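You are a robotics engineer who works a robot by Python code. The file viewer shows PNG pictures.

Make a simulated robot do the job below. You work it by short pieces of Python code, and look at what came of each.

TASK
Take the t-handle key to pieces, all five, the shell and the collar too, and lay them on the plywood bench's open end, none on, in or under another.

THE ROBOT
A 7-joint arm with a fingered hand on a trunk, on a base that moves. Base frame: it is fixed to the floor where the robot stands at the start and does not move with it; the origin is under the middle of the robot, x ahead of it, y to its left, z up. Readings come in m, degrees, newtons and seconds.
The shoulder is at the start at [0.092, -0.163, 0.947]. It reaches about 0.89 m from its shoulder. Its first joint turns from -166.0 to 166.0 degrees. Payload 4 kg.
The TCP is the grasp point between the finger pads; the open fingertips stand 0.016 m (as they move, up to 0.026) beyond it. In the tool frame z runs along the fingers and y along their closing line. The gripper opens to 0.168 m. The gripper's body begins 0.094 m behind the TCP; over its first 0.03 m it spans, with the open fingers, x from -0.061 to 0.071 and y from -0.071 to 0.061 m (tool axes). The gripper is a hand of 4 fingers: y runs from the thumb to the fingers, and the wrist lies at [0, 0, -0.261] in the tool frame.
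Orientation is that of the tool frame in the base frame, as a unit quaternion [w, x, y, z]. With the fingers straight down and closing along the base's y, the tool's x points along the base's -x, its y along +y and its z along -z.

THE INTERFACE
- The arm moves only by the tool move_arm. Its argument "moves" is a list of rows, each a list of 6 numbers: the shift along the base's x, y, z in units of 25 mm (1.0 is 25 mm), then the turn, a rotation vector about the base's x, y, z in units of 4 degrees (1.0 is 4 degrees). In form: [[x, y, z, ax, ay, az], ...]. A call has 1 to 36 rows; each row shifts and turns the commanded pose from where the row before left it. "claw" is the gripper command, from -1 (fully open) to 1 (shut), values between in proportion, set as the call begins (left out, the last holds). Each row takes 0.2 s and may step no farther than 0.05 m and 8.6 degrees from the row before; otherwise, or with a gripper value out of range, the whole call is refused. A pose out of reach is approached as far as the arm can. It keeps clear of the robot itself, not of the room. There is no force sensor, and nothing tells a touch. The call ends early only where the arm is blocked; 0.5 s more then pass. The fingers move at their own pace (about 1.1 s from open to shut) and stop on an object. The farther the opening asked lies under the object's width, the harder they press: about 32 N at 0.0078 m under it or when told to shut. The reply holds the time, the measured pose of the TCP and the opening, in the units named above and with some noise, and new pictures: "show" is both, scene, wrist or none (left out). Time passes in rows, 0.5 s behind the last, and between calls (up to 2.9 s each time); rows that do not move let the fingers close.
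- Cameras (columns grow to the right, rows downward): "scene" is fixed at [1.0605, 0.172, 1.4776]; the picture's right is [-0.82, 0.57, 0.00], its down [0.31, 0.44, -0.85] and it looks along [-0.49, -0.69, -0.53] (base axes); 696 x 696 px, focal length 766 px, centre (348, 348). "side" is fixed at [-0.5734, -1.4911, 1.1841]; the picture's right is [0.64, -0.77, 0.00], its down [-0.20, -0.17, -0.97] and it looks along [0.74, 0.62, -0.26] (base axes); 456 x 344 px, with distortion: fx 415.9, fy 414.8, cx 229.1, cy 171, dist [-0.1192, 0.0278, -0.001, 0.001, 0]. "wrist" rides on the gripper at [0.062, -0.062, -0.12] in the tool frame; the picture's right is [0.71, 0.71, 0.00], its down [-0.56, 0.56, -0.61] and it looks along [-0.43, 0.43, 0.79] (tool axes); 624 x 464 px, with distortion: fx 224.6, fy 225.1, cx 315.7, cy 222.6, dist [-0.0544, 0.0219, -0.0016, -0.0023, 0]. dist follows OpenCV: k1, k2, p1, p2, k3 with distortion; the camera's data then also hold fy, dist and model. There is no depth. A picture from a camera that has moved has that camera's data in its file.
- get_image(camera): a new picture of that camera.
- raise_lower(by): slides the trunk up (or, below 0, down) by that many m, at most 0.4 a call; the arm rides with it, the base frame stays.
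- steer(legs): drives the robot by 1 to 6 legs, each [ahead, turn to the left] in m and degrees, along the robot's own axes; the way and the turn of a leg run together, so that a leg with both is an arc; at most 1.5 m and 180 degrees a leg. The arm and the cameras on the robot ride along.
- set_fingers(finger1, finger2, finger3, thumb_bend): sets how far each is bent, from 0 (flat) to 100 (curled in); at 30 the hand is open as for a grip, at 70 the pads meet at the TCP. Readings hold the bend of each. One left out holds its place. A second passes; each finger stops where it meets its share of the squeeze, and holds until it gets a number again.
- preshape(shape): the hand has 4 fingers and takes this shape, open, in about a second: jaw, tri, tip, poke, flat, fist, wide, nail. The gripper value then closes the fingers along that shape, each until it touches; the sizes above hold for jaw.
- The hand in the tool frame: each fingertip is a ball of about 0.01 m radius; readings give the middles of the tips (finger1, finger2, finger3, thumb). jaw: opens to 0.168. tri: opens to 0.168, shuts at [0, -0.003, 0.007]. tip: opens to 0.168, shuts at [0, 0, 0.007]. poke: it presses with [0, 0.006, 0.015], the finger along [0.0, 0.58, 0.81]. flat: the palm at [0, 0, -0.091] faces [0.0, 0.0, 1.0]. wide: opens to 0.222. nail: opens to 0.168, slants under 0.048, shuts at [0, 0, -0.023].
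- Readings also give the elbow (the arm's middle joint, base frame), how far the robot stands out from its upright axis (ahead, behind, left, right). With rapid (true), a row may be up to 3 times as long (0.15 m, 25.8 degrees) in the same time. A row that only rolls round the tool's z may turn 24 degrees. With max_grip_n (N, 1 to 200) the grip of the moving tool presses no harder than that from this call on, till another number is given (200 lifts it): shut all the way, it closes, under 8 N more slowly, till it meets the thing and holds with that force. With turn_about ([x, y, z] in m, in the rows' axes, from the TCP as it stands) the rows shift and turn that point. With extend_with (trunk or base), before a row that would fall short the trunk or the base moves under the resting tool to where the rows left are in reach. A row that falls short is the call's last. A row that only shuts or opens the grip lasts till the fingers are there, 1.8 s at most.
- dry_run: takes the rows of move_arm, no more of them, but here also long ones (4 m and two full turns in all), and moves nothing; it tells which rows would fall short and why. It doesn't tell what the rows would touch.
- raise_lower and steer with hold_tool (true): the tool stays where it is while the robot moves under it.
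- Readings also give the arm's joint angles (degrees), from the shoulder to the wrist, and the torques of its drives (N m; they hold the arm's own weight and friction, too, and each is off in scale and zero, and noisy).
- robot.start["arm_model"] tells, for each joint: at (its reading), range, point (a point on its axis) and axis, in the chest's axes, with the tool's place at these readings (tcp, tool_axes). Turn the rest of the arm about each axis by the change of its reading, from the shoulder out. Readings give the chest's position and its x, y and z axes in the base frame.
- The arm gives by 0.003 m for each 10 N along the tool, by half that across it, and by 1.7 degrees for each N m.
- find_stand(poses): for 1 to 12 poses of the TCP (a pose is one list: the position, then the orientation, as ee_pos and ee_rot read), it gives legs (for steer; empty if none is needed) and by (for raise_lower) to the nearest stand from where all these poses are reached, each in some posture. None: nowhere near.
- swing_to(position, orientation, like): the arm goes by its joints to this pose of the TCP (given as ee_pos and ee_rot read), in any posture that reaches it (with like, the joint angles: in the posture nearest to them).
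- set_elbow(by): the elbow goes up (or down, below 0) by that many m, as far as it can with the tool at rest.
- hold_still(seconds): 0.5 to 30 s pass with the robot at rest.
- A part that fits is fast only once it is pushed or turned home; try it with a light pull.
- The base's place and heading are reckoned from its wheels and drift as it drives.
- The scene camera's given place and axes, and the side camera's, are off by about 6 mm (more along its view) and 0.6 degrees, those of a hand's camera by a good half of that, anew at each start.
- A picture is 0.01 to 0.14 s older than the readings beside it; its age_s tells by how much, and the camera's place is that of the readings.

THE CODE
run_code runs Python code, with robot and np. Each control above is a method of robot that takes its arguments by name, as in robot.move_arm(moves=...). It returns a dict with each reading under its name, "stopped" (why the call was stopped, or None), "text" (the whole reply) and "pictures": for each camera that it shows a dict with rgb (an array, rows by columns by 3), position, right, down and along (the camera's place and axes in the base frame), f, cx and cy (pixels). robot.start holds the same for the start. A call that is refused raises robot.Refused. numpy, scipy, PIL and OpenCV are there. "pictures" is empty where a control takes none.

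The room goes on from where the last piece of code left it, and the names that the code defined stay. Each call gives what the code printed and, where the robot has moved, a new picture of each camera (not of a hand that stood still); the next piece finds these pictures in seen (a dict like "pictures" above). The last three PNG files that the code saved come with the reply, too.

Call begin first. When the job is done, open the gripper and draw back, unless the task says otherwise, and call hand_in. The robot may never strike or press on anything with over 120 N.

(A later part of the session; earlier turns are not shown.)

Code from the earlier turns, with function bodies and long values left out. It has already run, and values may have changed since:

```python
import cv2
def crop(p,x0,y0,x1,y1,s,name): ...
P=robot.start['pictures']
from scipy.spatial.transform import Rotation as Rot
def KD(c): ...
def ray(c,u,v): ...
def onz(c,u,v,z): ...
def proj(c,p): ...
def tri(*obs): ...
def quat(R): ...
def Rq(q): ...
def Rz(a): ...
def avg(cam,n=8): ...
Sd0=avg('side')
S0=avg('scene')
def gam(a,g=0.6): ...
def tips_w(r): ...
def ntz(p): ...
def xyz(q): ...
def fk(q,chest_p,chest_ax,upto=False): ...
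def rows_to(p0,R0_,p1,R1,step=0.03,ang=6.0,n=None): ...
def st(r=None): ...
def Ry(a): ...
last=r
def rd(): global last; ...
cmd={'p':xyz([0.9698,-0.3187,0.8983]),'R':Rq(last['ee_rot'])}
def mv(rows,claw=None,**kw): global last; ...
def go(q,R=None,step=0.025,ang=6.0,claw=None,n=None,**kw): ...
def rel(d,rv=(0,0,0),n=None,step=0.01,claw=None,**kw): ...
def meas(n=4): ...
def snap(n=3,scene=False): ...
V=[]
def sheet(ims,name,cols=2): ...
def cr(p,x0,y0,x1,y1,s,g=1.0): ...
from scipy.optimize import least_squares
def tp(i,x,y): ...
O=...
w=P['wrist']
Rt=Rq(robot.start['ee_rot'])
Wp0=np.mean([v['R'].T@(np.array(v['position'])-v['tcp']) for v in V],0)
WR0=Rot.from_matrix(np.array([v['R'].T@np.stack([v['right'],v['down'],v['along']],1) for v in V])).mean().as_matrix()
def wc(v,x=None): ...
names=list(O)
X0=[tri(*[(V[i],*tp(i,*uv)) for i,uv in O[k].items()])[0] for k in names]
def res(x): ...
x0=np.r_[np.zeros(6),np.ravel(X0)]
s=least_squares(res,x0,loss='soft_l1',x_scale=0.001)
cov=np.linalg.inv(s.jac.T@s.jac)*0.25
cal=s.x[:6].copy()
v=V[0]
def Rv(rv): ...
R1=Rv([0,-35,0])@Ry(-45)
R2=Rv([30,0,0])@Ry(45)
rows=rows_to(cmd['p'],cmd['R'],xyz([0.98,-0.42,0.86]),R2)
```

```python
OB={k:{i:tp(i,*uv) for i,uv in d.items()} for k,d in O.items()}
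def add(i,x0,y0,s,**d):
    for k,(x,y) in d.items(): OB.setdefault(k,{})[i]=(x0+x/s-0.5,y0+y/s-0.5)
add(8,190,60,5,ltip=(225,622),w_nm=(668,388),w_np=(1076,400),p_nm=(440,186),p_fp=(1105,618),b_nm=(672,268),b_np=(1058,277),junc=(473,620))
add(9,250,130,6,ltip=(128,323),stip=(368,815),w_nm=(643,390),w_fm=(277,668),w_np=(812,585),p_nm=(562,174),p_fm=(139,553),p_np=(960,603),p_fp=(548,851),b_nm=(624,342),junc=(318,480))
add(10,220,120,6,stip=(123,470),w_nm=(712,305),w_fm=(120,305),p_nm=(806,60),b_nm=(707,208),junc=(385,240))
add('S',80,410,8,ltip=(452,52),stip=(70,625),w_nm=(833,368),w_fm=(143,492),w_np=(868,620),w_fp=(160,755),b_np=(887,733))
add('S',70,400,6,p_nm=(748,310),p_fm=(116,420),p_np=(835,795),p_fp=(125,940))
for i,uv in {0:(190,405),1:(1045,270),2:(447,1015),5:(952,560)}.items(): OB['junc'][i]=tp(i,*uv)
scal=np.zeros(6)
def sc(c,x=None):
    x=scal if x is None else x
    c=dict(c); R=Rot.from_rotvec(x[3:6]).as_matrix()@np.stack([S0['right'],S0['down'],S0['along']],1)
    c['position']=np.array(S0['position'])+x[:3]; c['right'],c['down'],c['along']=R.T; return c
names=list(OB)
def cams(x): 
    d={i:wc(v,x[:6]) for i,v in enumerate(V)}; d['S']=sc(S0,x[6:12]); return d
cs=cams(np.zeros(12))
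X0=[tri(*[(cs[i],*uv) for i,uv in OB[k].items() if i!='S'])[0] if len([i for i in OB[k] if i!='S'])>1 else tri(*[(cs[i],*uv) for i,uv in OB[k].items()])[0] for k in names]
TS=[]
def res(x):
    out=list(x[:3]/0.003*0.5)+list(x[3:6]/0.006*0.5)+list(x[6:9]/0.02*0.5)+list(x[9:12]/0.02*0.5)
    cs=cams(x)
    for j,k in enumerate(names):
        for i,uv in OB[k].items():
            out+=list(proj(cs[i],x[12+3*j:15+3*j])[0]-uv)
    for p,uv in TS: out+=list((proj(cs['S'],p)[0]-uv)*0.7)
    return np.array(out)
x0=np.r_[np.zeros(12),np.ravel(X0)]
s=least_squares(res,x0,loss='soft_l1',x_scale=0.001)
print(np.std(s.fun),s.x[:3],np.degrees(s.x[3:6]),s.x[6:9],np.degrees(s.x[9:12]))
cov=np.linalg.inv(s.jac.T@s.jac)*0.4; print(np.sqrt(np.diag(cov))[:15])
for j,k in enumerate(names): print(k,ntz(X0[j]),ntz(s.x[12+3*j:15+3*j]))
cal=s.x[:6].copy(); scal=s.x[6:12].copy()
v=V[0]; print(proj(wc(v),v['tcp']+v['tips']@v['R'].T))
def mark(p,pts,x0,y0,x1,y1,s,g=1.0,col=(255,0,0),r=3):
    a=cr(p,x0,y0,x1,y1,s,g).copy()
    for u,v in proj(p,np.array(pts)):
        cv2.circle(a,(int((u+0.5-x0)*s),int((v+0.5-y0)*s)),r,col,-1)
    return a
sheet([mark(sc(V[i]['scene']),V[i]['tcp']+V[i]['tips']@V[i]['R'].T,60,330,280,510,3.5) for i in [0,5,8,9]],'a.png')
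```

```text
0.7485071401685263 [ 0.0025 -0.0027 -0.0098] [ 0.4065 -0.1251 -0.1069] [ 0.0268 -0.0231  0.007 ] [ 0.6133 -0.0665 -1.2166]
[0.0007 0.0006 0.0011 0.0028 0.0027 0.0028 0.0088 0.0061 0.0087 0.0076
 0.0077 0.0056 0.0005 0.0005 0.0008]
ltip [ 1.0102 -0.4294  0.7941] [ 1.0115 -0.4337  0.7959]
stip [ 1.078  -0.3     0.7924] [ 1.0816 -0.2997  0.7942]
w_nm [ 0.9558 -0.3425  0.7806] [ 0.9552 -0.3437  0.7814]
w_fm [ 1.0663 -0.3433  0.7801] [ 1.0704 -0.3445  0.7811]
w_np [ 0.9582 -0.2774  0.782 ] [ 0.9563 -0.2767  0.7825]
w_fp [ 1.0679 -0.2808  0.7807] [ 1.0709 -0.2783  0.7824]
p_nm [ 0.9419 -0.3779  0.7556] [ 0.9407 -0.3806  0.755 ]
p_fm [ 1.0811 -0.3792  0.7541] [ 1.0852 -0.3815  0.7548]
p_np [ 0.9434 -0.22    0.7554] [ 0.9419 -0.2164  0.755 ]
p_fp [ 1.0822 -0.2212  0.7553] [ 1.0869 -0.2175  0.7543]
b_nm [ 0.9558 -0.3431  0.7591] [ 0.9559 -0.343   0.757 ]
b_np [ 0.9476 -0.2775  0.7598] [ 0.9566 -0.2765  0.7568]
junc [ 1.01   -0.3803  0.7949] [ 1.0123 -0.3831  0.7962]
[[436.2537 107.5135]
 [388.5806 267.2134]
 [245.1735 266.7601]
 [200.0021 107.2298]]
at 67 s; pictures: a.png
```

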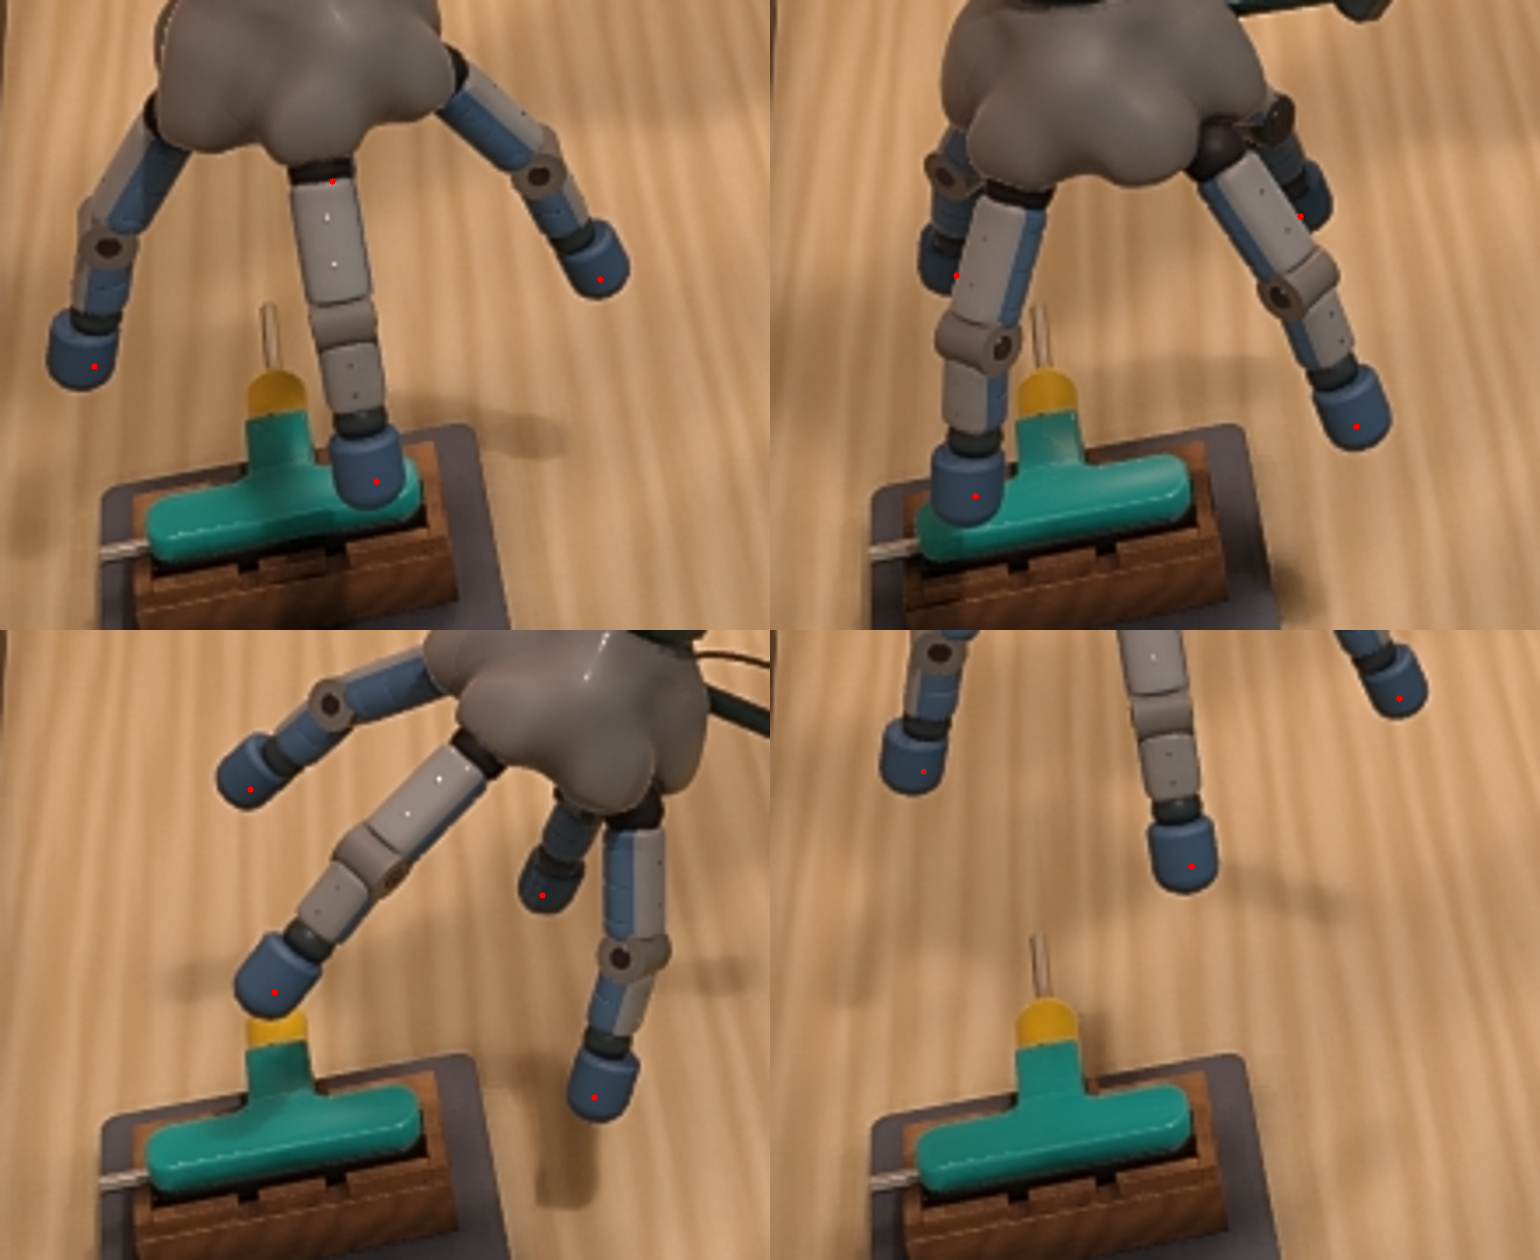

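```python
def onp(c,u,v,axis,val):
    o,d=ray(c,u,v); o=ntz(o); d=ntz(d); return o+d*(val-o[axis])/d[axis]
def px(x0,y0,s,x,y): return (x0+x/s-0.5,y0+y/s-0.5)
c8=wc(V[8])
for nm,xy in dict(col_front=(473,620),col_rear=(638,622),col_top=(570,679),col_bot=(570,565),chamf=(505,620),shaft_a=(300,606),shaft_b=(300,634)).items():
    print(nm,onp(c8,*px(190,60,5,*xy),0,1.012))
print('bench',onp(c8,*px(190,60,5,800,126),0,0.9385),onp(c8,*px(190,60,5,800,181),0,0.9385))
c1=wc(V[1])
for nm,xy in dict(colL=(1008,340),colR=(1095,340),neckL=(1015,440),neckR=(1098,440),barL=(914,540),barR=(1215,540)).items():
    print(nm,onp(c1,*tp(1,*xy),2,0.80 if nm[0]!='c' else 0.795))
c3=wc(V[3])
for nm,xy in dict(barL=(993,1000),barR=(1100,1000),end=(1045,920),neck_end=(1238,1130),col_f=(1357,1135)).items():
    print(nm,onp(c3,*tp(3,*xy),2,0.80))
go([0.85,-0.40,0.90],Ry(90))
last=robot.preshape(shape='tip'); st()
T=[]
for cl in [0.3,0.6,1.0]:
    mv([[0]*6]*4,claw=cl); st(); T.append(snap(scene=True))
sheet([mark(wc(v),v['tcp']+v['tips']@v['R'].T,160,60,470,330,2.5,0.7) for v in T]+[mark(sc(v['scene']),v['tcp']+v['tips']@v['R'].T,110,200,420,470,2.5,0.7) for v in T],'a.png',3)
```

```text
col_front [ 1.012  -0.3829  0.7949]
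col_rear [ 1.012  -0.3487  0.7951]
col_top [ 1.012  -0.3625  0.808 ]
col_bot [ 1.012  -0.3631  0.7819]
chamf [ 1.012  -0.3763  0.7948]
shaft_a [ 1.012  -0.4194  0.7917]
shaft_b [ 1.012  -0.4187  0.7982]
bench [ 0.9385 -0.323   0.7441] [ 0.9385 -0.3236  0.7556]
colL [ 1.0253 -0.3637  0.795 ]
colR [ 1.0005 -0.3638  0.795 ]
neckL [ 1.0259 -0.3356  0.8   ]
neckR [ 1.0007 -0.3357  0.8   ]
barL [ 1.0646 -0.3     0.8   ]
barR [ 0.9635 -0.3006  0.8   ]
barL [ 1.046  -0.2852  0.8   ]
barR [ 1.046  -0.3124  0.8   ]
end [ 1.063  -0.3001  0.8   ]
neck_end [ 1.0139 -0.3496  0.8   ]
col_f [ 1.013  -0.3834  0.8   ]
t 70.3 ntz [ 0.8491 -0.4012  0.8975] rv [-0.23 -0.17 89.86] w 0.1681 stop None 
  q [74.2, -99.6, 59.6, 29.9, -50.2, 90.3, -105.0] tau [-0.05, 0.22, -15.1, -5.9, 0.06, -0.02, 0.0] 
  bend [8.0, 30.0, 8.0, 30.0] tips [[0.1199, -0.0001, -0.009], [-0.0004, 0.0925, 0.0068], [-0.1196, 0.0007, -0.0093], [0.0, -0.0928, 0.0064]]
t 72.9 ntz [ 0.8491 -0.4011  0.8975] rv [-0.23 -0.17 89.86] w 0.0569 stop None 
  q [74.2, -99.6, 59.6, 29.9, -50.2, 90.3, -105.0] tau [-0.12, 0.12, -15.03, -5.81, 0.05, -0.01, 0.01] 
  bend [4.0, 56.0, 4.0, 57.0] tips [[0.1253, -0.0006, -0.0127], [-0.0003, 0.0392, 0.0075], [-0.1254, 0.0001, -0.0132], [-0.0002, -0.0373, 0.0073]]
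t 76.2 ntz [ 0.8491 -0.4011  0.8975] rv [-0.23 -0.17 89.86] w 0.0325 stop None 
  q [74.2, -99.6, 59.6, 29.9, -50.2, 90.3, -105.0] tau [0.02, 0.13, -14.91, -5.73, 0.08, -0.02, 0.0] 
  bend [4.0, 62.0, 4.0, 62.0] tips [[0.1236, -0.0008, -0.0135], [0.0002, 0.0263, 0.0063], [-0.1242, 0.0001, -0.0135], [0.0005, -0.0274, 0.0064]]
t 79.9 ntz [ 0.8491 -0.4011  0.8975] rv [-0.23 -0.17 89.86] w 0.0 stop None 
  q [74.2, -99.6, 59.6, 29.9, -50.2, 90.3, -105.0] tau [-0.07, 0.1, -14.9, -5.76, 0.07, 0.01, 0.01] 
  bend [17.0, 71.0, 17.0, 70.0] tips [[0.1103, -0.0002, -0.0018], [0.0002, 0.0071, 0.0056], [-0.1093, 0.0002, -0.0023], [-0.0001, -0.005, 0.0062]]
at 81 s; pictures: scene, wrist, side
```

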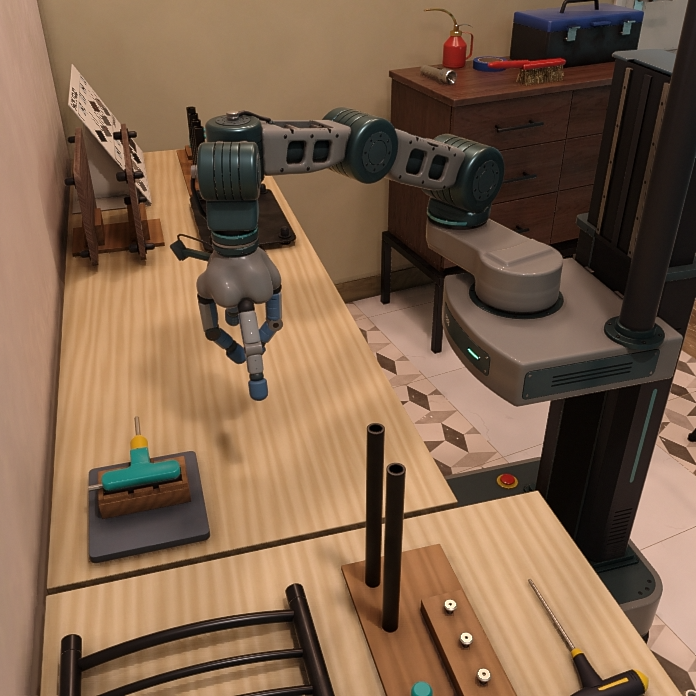

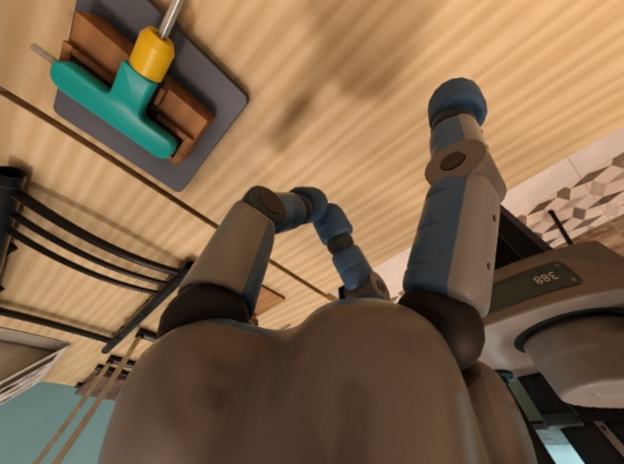

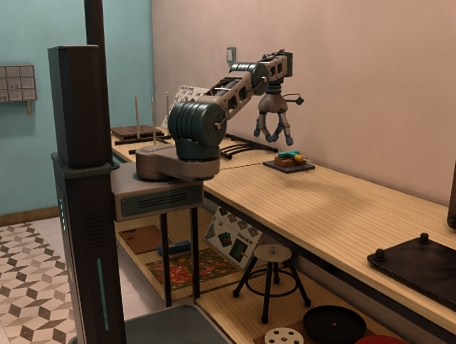

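```python
sheet([mark(wc(v),v['tcp']+v['tips']@v['R'].T,230,130,410,290,3,0.7) for v in T]+[mark(sc(v['scene']),v['tcp']+v['tips']@v['R'].T,180,280,300,387,4.5,0.7)[:480] for v in T],'d.png',3)
```

```text
at 81 s; pictures: d.png
```

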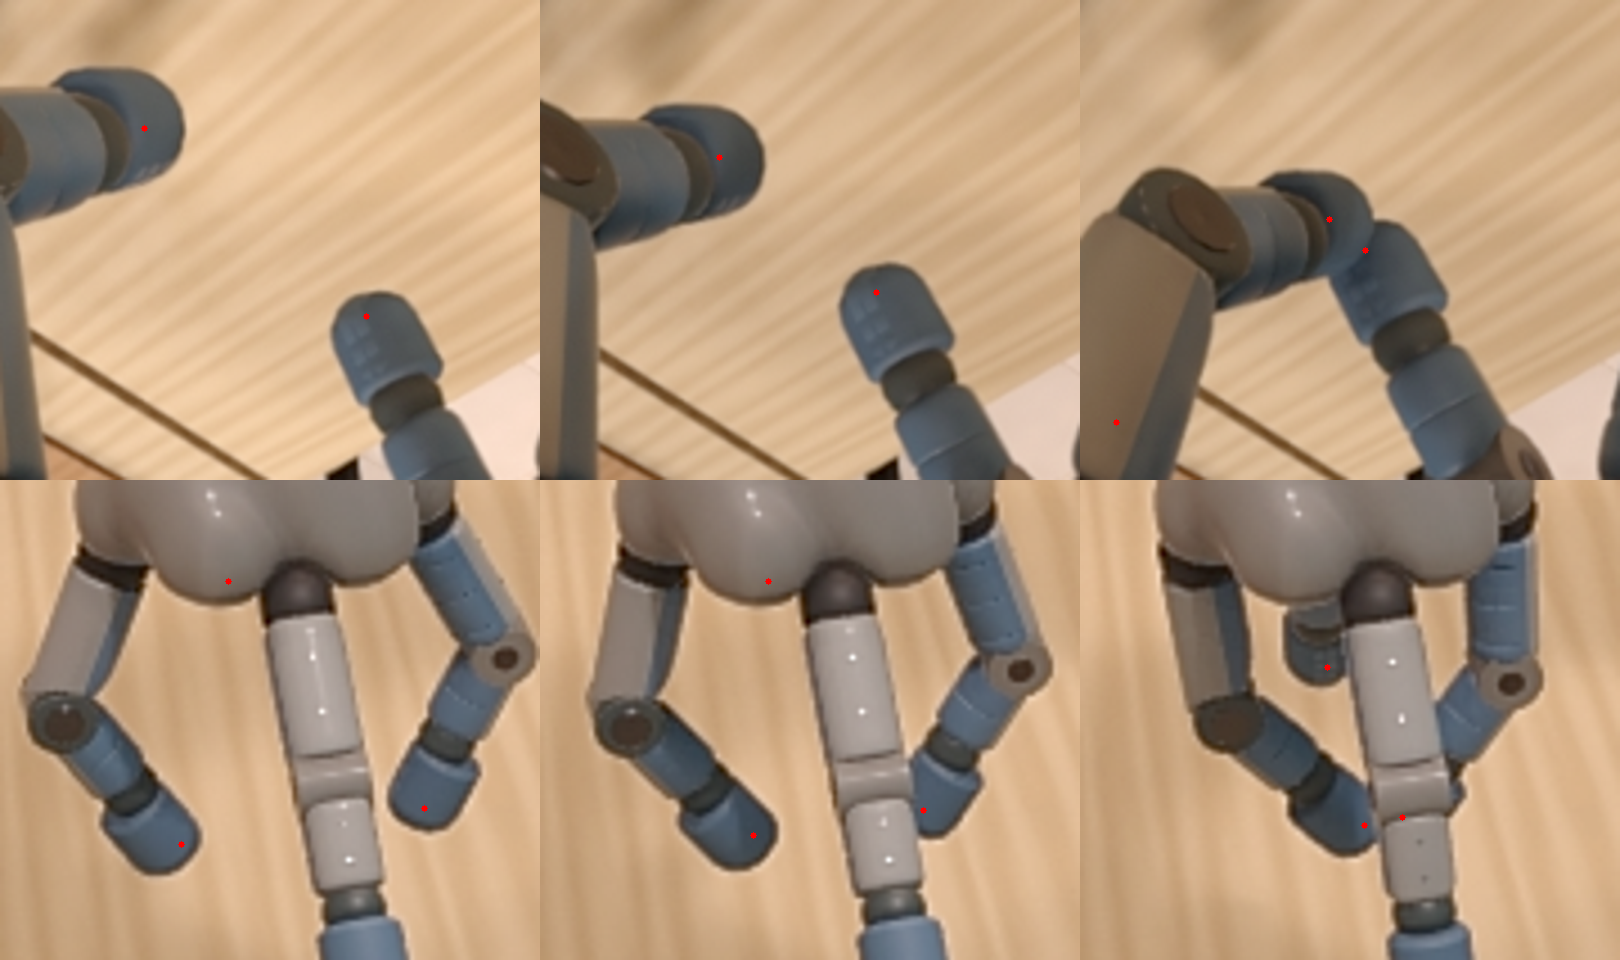

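```python
go([0.85,-0.42,0.90],Ry(0),claw=0.6)
go([0.85,-0.42,0.90],Ry(-90))
def sf(**k):
    global last
    last=robot.set_fingers(**k); return last
def fs(): print(last['gripper_width'],last['shape'],last['bend'],last['fingertips'])
for cl in [0.7,0.8,0.9,0.95]:
    mv([[0]*6]*4,claw=cl); print(cl,end=' '); fs()
mv([[0]*6]*4,claw=0.7)
sf(finger1=0,finger3=0); fs(); rd(); fs()
last=robot.preshape(shape='nail'); fs()
N=[]
for cl in [0.3,0.5,0.6,0.7,0.8,0.9,1.0]:
    mv([[0]*6]*4,claw=cl); print(cl,end=' '); fs()
    if cl in (0.6,0.8,1.0): N.append(snap(scene=True))
sheet([mark(wc(v),v['tcp']+v['tips']@v['R'].T,230,150,410,310,3,0.7) for v in N]+[mark(sc(v['scene']),v['tcp']+v['tips']@v['R'].T,180,270,300,377,4.5,0.7)[:480] for v in N],'d.png',3)
```

```text
0.7 0.0251 tip [5.0, 64.0, 5.0, 64.0] [[0.1241, -0.0004, -0.013], [-0.0001, 0.0217, 0.007], [-0.1236, 0.0001, -0.0126], [0.0006, -0.0214, 0.0057]]
0.8 0.0182 tip [5.0, 66.0, 4.0, 65.0] [[0.1241, -0.0004, -0.013], [-0.0007, 0.017, 0.0062], [-0.1236, 0.0001, -0.0126], [-0.0004, -0.0185, 0.0062]]
0.9 0.0095 tip [19.0, 73.0, 20.0, 68.0] [[0.1069, 0.0, 0.0011], [-0.0001, 0.0046, 0.0021], [-0.106, -0.0005, 0.0005], [0.0004, -0.0087, 0.0038]]
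0.95 0.0049 tip [6.0, 69.0, 5.0, 69.0] [[0.1228, -0.0009, -0.012], [-0.0005, 0.0113, 0.0058], [-0.1236, -0.0001, -0.0121], [0.0006, -0.0109, 0.0057]]
0.1149 fingers [0.0, 64.0, 6.0, 64.0] [[0.1261, 0.0002, -0.0149], [0.0004, 0.0221, 0.0065], [-0.1248, 0.0001, -0.0127], [0.0003, -0.0219, 0.0062]]
0.1149 fingers [0.0, 64.0, 6.0, 64.0] [[0.1261, 0.0002, -0.0149], [0.0004, 0.0221, 0.0065], [-0.1248, 0.0001, -0.0127], [0.0003, -0.0219, 0.0062]]
0.1671 nail [5.0, 31.0, 4.0, 30.0] [[0.1242, -0.0004, -0.0128], [0.001, 0.0908, 0.007], [-0.1248, 0.0001, -0.0127], [-0.0001, -0.092, 0.0062]]
0.3 0.0589 nail [4.0, 58.0, 4.0, 45.0] [[0.1242, -0.0004, -0.0128], [-0.0003, 0.0394, -0.0103], [-0.1248, 0.0001, -0.0127], [0.0, -0.039, -0.0105]]
0.5 0.0422 nail [4.0, 66.0, 5.0, 45.0] [[0.1254, -0.0003, -0.0122], [-0.0002, 0.0294, -0.0226], [-0.1248, 0.0001, -0.0127], [0.0, -0.0306, -0.0234]]
0.6 0.033 nail [5.0, 70.0, 5.0, 45.0] [[0.1236, 0.0, -0.0136], [-0.0006, 0.0271, -0.0233], [-0.1239, -0.0003, -0.0119], [0.0, -0.0262, -0.0229]]
0.7 0.0254 nail [4.0, 72.0, 5.0, 48.0] [[0.1236, 0.0, -0.0136], [0.0001, 0.0218, -0.0229], [-0.1239, -0.0003, -0.0119], [0.0002, -0.0224, -0.0235]]
0.8 0.0167 nail [5.0, 74.0, 4.0, 52.0] [[0.1236, 0.0, -0.0136], [-0.0003, 0.0174, -0.0239], [-0.124, 0.0003, -0.0136], [0.0004, -0.0169, -0.0239]]
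0.9 0.0079 nail [5.0, 76.0, 5.0, 55.0] [[0.1236, 0.0, -0.0136], [0.0007, 0.012, -0.0228], [-0.124, 0.0003, -0.0136], [0.0003, -0.0127, -0.0239]]
1.0 0.0 nail [19.0, 79.0, 20.0, 60.0] [[0.1072, 0.0005, 0.0002], [-0.0007, 0.0063, -0.0256], [-0.1069, 0.0003, -0.0007], [-0.0012, -0.0056, -0.0264]]
at 114 s; pictures: scene, wrist, side, d.png
```

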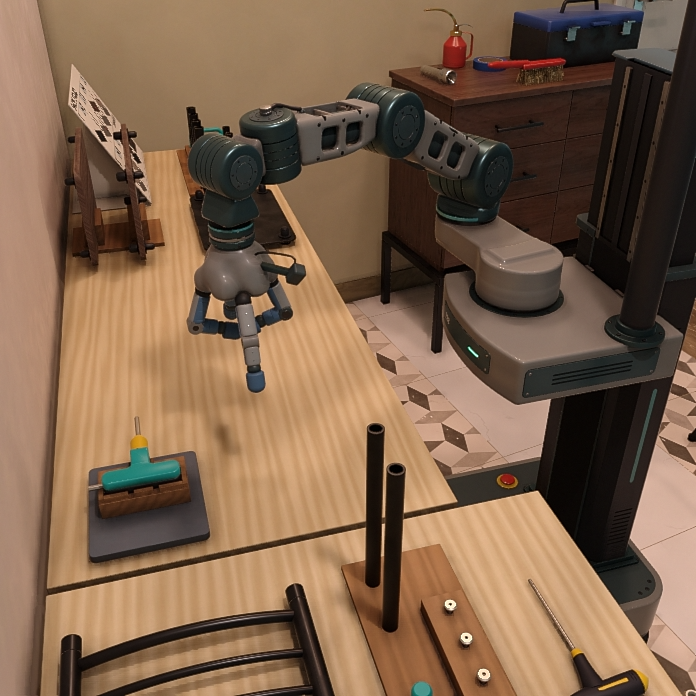

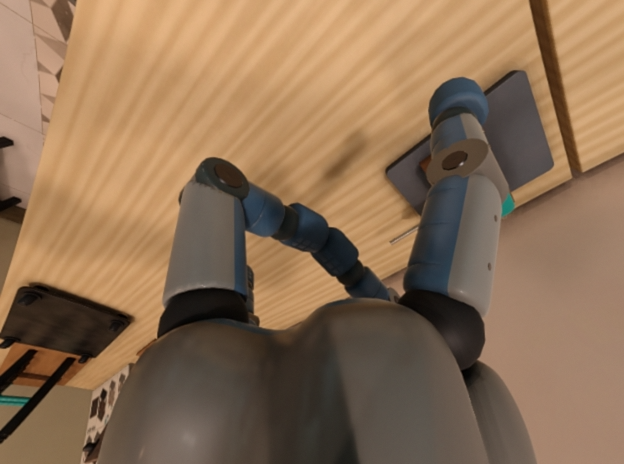

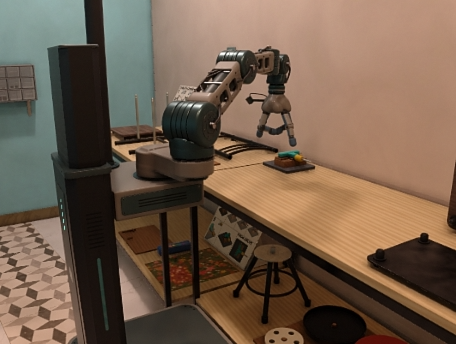

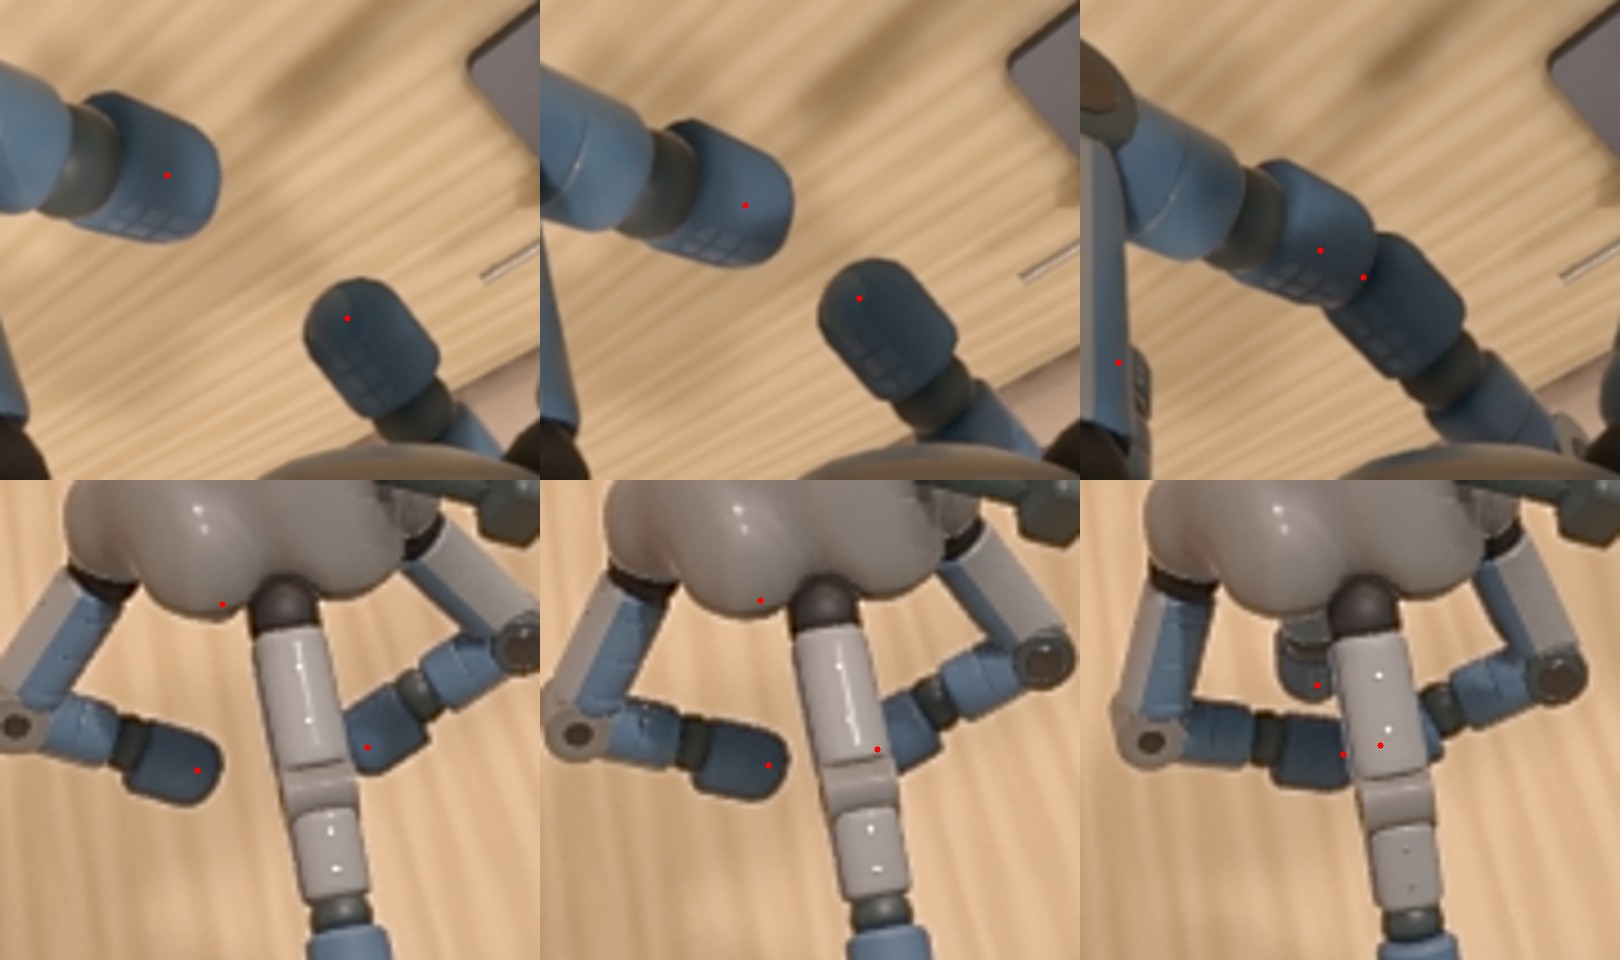

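```python
last=robot.preshape(shape='tip')
def cw(w): return 1-2*w/0.168
KA=-0.7   # key yaw in the ntz frame
Rc=Rz(KA)@Rv([15,0,0])@Ry(-90)
def settle(q,R,it=2,tol=0.0006):
    for i in range(it):
        p,Rm=meas(3); e=xyz(q)-p; er=Rot.from_matrix(R@Rm.T).as_rotvec()
        if np.linalg.norm(e)<tol and np.degrees(np.linalg.norm(er))<0.3: break
        mv([list(e/0.025*0.8)+list(np.degrees(er)/4*0.7)])
    p,Rm=meas(3); print('settled',ntz(p),'err',ntz(p)-q,np.round(ntz(np.degrees(Rot.from_matrix(Rm@R.T).as_rotvec())),2),'cmd',ntz(cmd['p']))
go([0.95,-0.40,0.89],Rc,claw=cw(0.05))
go([1.0125,-0.367,0.85],Rc); st()
go([1.0125,-0.367,0.825],Rc,step=0.01); settle([1.0125,-0.367,0.825],Rc); st()
v=snap(scene=True)
def show(v,pts=None,name='d.png',wb=(220,110,420,290),sb=(70,380,230,524)):
    tips=v['tcp']+v['tips']@v['R'].T
    pts=tips if pts is None else np.vstack([tips,xyz(np.array(pts))])
    a=mark(wc(v),pts,*wb,800/(wb[2]-wb[0]),0.7); b=mark(sc(v['scene']),pts,*sb,800/(sb[2]-sb[0]),0.7)
    h=min(a.shape[0],b.shape[0]); w=min(a.shape[1],b.shape[1])
    sheet([a[:h,:w],b[:h,:w]],name)
show(v,[[1.0125,-0.365,0.795],[1.0115,-0.4337,0.796],[1.0123,-0.383,0.796]])
```

```text
t 118.3 ntz [ 1.0135 -0.3655  0.8496] rv [ 11.84  11.87 -90.31] w 0.0502 stop None 
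  q [25.4, -36.3, 58.8, 44.7, -43.4, 68.1, 52.9] tau [-0.36, 0.5, -15.39, -5.82, -0.38, -0.31, 0.05] 
  bend [4.0, 58.0, 5.0, 58.0] tips [[0.1245, 0.0008, -0.0128], [-0.0005, 0.0345, 0.006], [-0.1237, 0.0004, -0.012], [-0.0005, -0.0354, 0.0076]]
settled [ 1.0141 -0.366   0.8249] err [ 0.0016  0.001  -0.0001] [-0.12 -0.16 -0.04] cmd [ 1.0139 -0.368   0.8265]
t 125.5 ntz [ 1.0141 -0.3661  0.8249] rv [ 11.9   11.5  -90.16] w 0.0502 stop None 
  q [29.8, -42.4, 62.1, 42.5, -39.8, 66.9, 50.6] tau [-0.06, 0.26, -15.22, -5.95, -0.29, -0.4, 0.0] 
  bend [4.0, 58.0, 5.0, 58.0] tips [[0.1245, 0.0008, -0.0128], [-0.0005, 0.0345, 0.006], [-0.1237, 0.0004, -0.012], [-0.0005, -0.0354, 0.0076]]
at 127 s; pictures: scene, wrist, side, d.png
```

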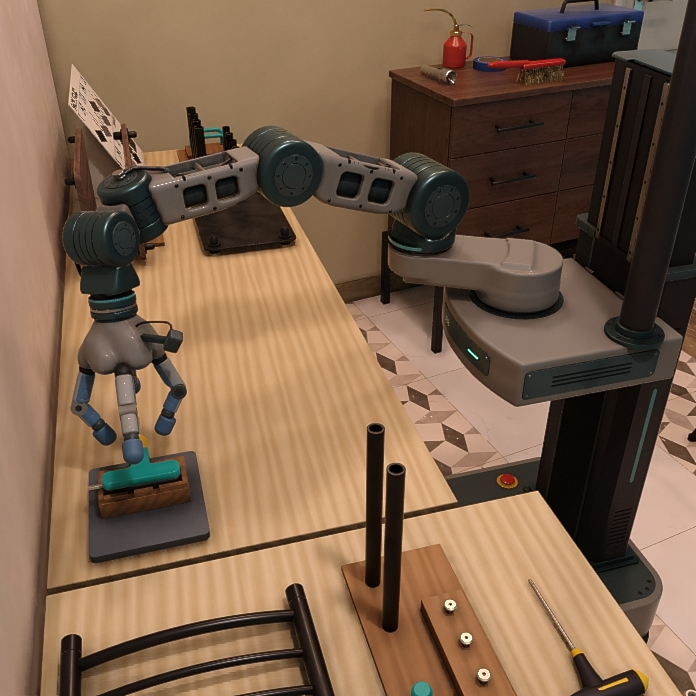

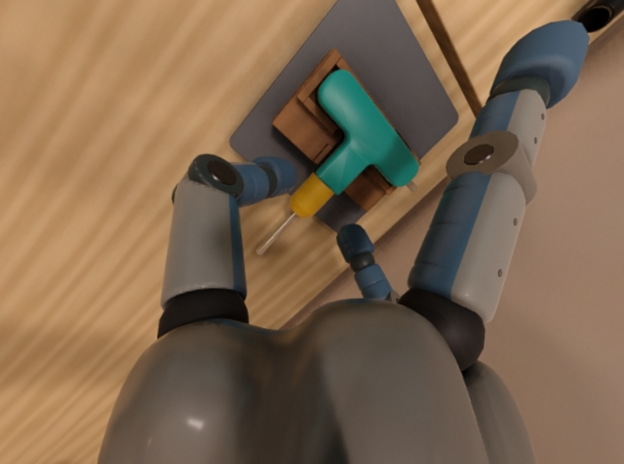

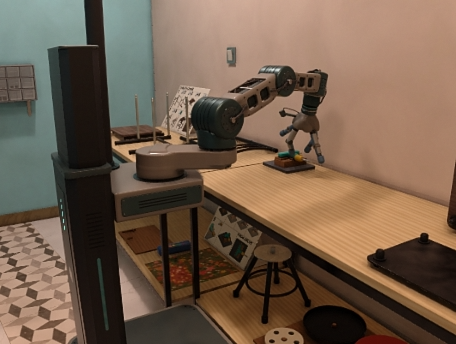

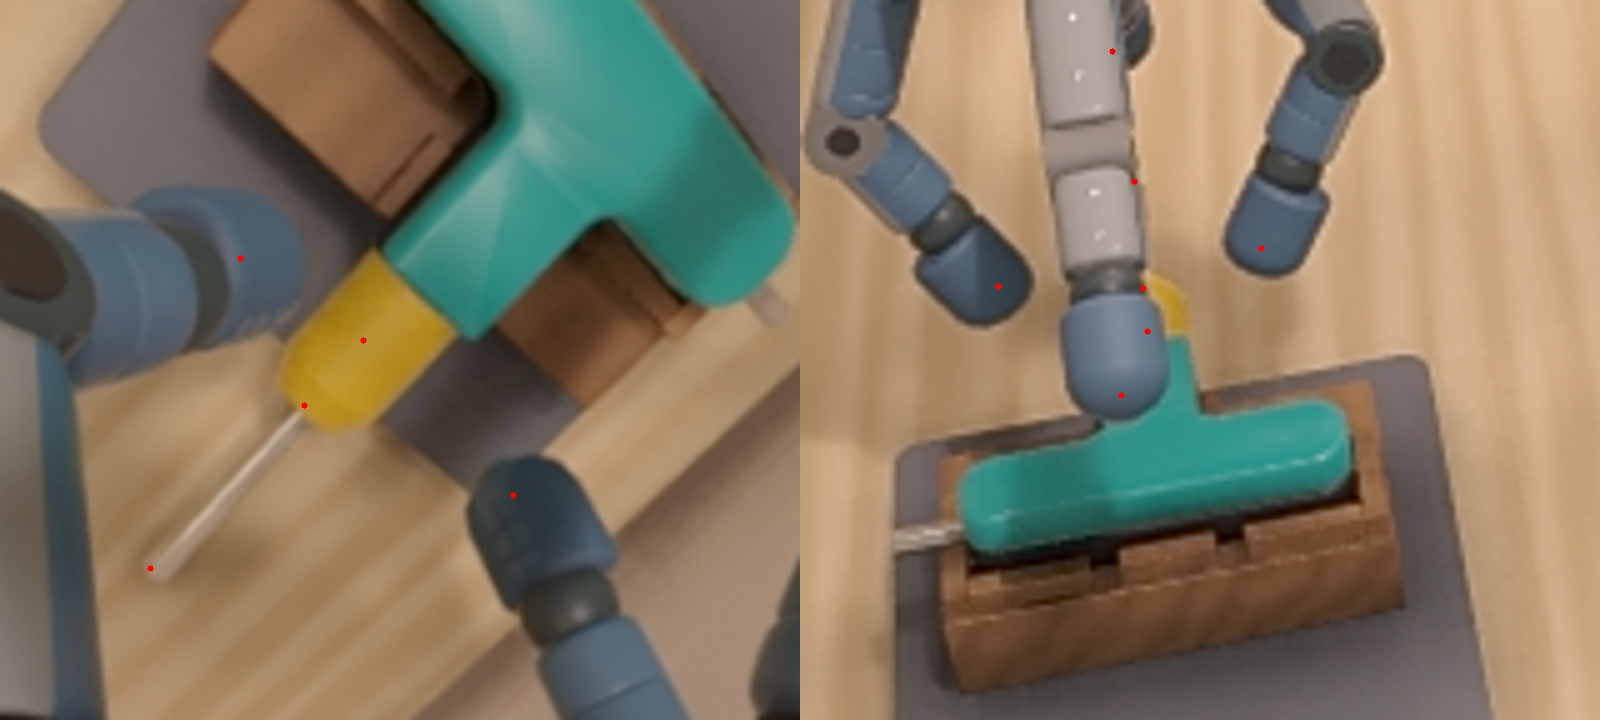

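```python
go([1.013,-0.3675,0.8022],Rc,step=0.006); p,Rm=meas(3); print(ntz(p)); st()
print(ntz(tips_w(last)))
v=snap(scene=True); show(v,[[1.0125,-0.365,0.795]],'c.png')
mv([[0]*6]*5,claw=cw(0.028)); fs()
mv([[0]*6]*6,claw=cw(0.016),max_grip_n=20); st(); print(ntz(tips_w(last)))
v=snap(scene=True); show(v,[[1.0125,-0.365,0.795]]); G0=v
```

```text
[ 1.0131 -0.3669  0.8001]
t 129.9 ntz [ 1.0131 -0.3669  0.8001] rv [ 11.84  11.87 -90.31] w 0.0502 stop None 
  q [30.9, -43.9, 64.9, 42.0, -37.4, 65.3, 48.4] tau [0.01, 0.2, -15.42, -5.95, -0.32, -0.36, 0.0] 
  bend [4.0, 58.0, 5.0, 58.0] tips [[0.1245, 0.0008, -0.0128], [-0.0005, 0.0345, 0.006], [-0.1237, 0.0004, -0.012], [-0.0005, -0.0354, 0.0076]]
[[ 1.0158 -0.2501  0.8448]
 [ 1.0476 -0.3664  0.7941]
 [ 1.0116 -0.4895  0.7795]
 [ 0.9777 -0.3649  0.7927]]
0.0293 tip [5.0, 63.0, 5.0, 63.0] [[0.1239, -0.0002, -0.0113], [-0.0001, 0.0239, 0.007], [-0.1237, 0.0004, -0.012], [-0.0003, -0.0242, 0.0067]]
t 135.2 ntz [ 1.0131 -0.3667  0.7998] rv [ 11.84  11.87 -90.31] w 0.0232 stop None 
  q [30.9, -43.9, 64.9, 42.0, -37.4, 65.3, 48.3] tau [0.04, 0.4, -16.02, -6.34, -0.25, -0.37, 0.0] 
  bend [24.0, 66.0, 24.0, 65.0] tips [[0.1019, -0.0004, 0.0029], [0.0, 0.0177, 0.0052], [-0.1021, -0.0005, 0.0026], [-0.0002, -0.0175, 0.0042]]
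[[ 1.0143 -0.2676  0.8235]
 [ 1.0308 -0.3656  0.7947]
 [ 1.0111 -0.4646  0.7707]
 [ 0.9956 -0.3655  0.7957]]
at 137 s; pictures: scene, wrist, side, c.png, d.png
```

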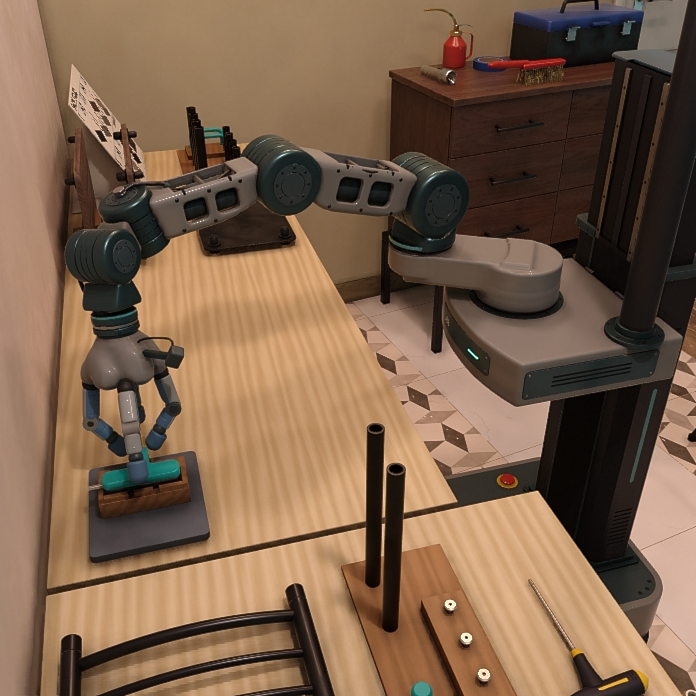

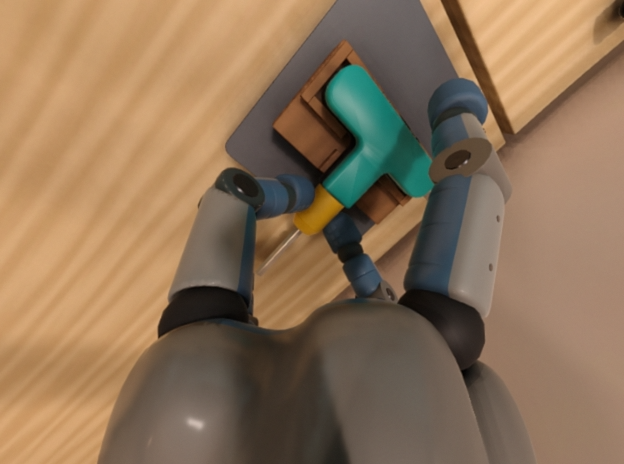

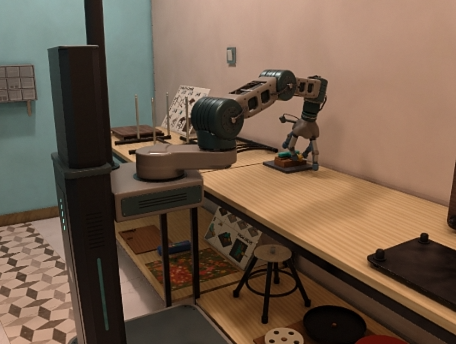

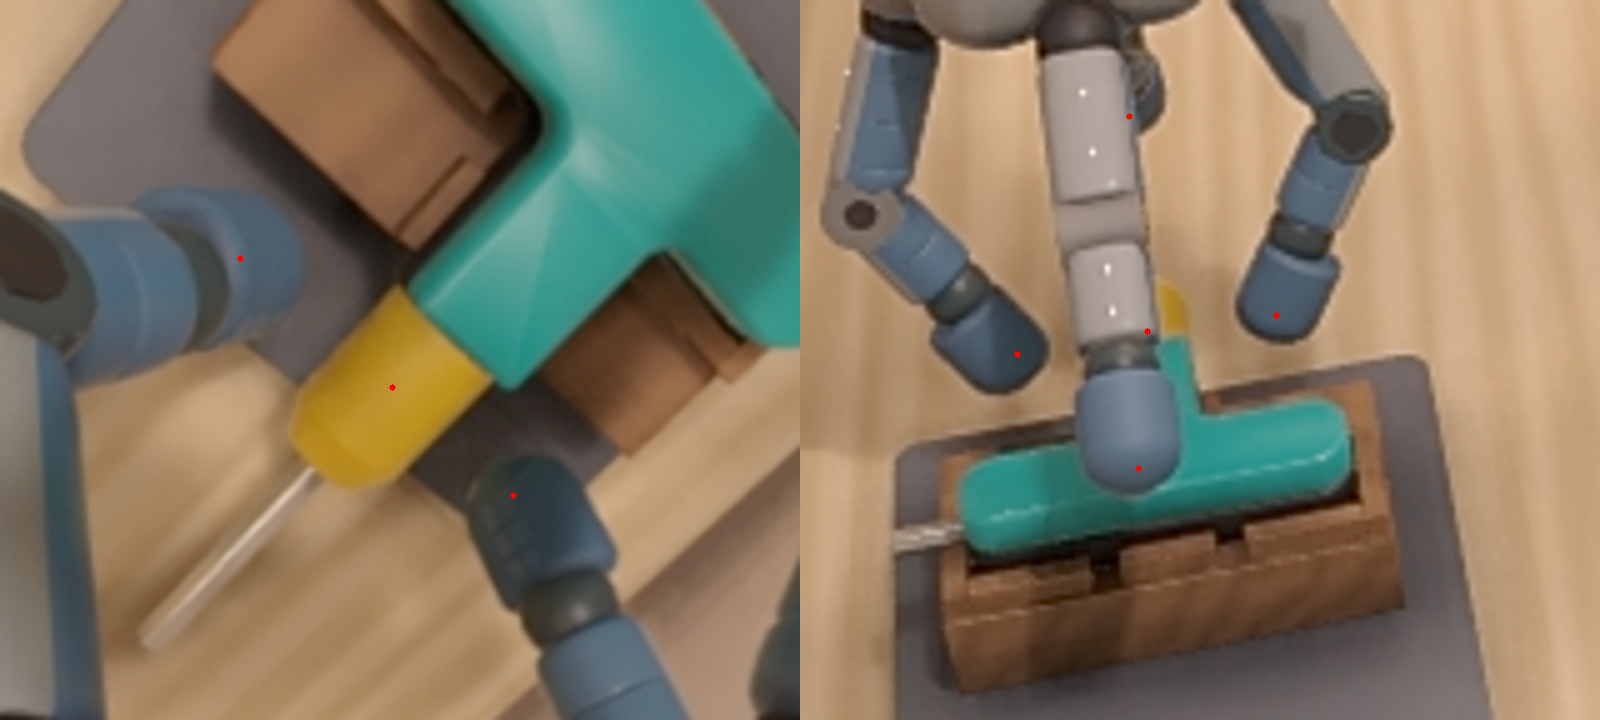

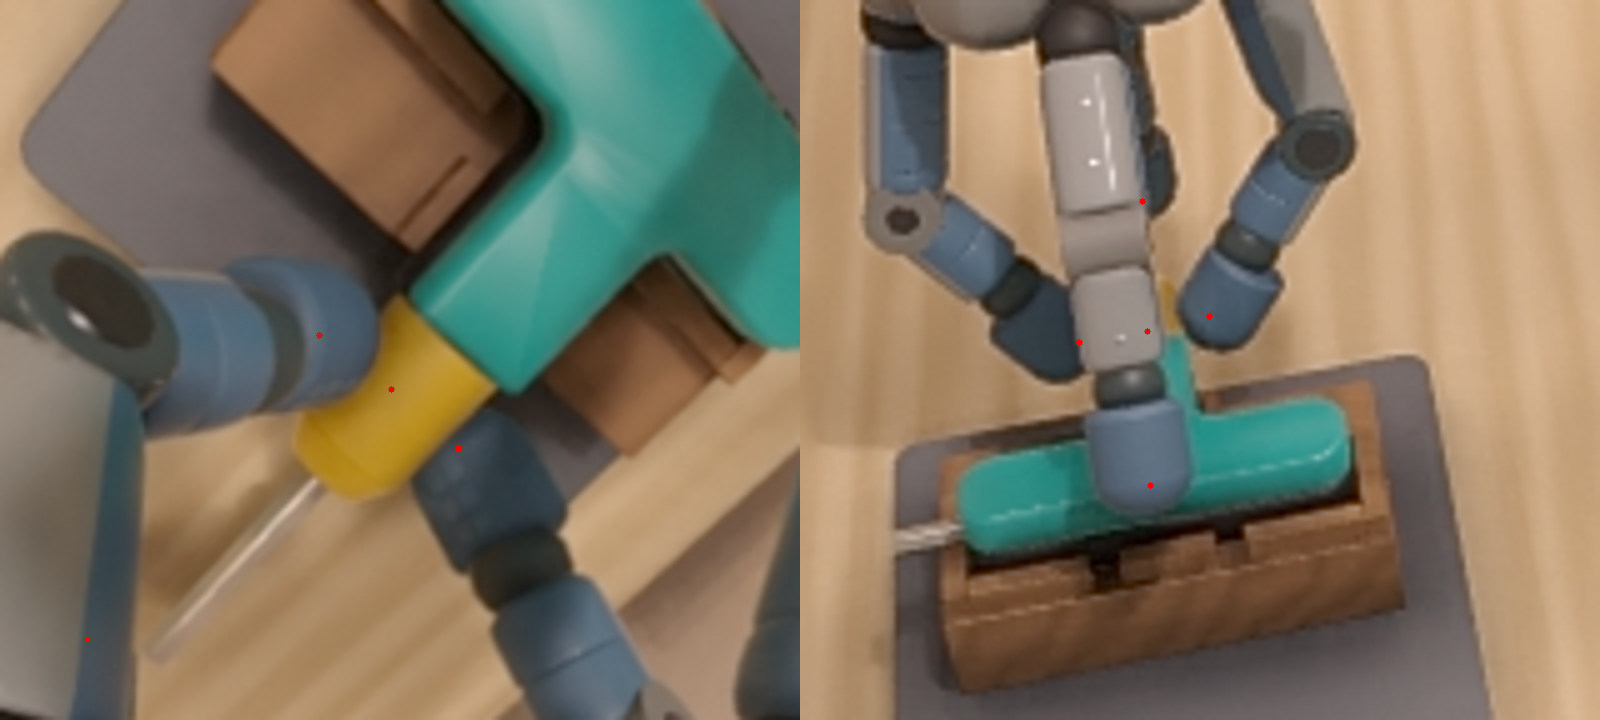

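```python
def jac(r):
    q=np.array(r['joint angles']);cp=np.array(r['chest position']);ca=r['chest axes']
    p,R=fk(q,cp,ca);J=np.zeros((6,7))
    for i in range(7):
        q2=q.copy();q2[i]+=0.01;p2,R2_=fk(q2,cp,ca)
        J[:3,i]=(p2-p)/np.radians(0.01);J[3:,i]=Rot.from_matrix(R2_@R.T).as_rotvec()/np.radians(0.01)
    return J
def tau(n=3):
    return np.mean([rd()['joint torques'] for i in range(n)],0)
def force(t0,n=2):
    d=tau(n)-t0; J=jac(last)[:3]; w=np.array([1,1,0.6,0.8,3,3,0])
    return ntz(np.linalg.lstsq((J.T*w[:,None]),d*w,rcond=None)[0])
t0=tau()
rel([0,0,-0.001])
ims=[]
for i in range(4):
    rel([-0.0122*0.002,-0.002,0],n=2)
    F=force(t0); print(ntz(last['ee_pos']),ntz(cmd['p']),'F',np.round(F,1),last['gripper_width'])
    ims.append(cr(avg('wrist',2),230,110,430,290,4,0.7))
    if np.linalg.norm(F)>15: break
sheet(ims,'d.png')
```

```text
[ 1.0139 -0.367   0.7997] [ 1.013  -0.3695  0.8012] F [ 0.  -1.4 -0.7] 0.0232
[ 1.0119 -0.3667  0.8   ] [ 1.013  -0.3715  0.8012] F [-2.1 -4.  -0.9] 0.0232
[ 1.0119 -0.367   0.7999] [ 1.0129 -0.3735  0.8012] F [-2.3 -6.  -1. ] 0.0232
[ 1.0122 -0.374   0.8007] [ 1.0129 -0.3755  0.8012] F [ 0.   0.5 -0.6] 0.0234
at 146 s; pictures: scene, wrist, side, d.png
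```

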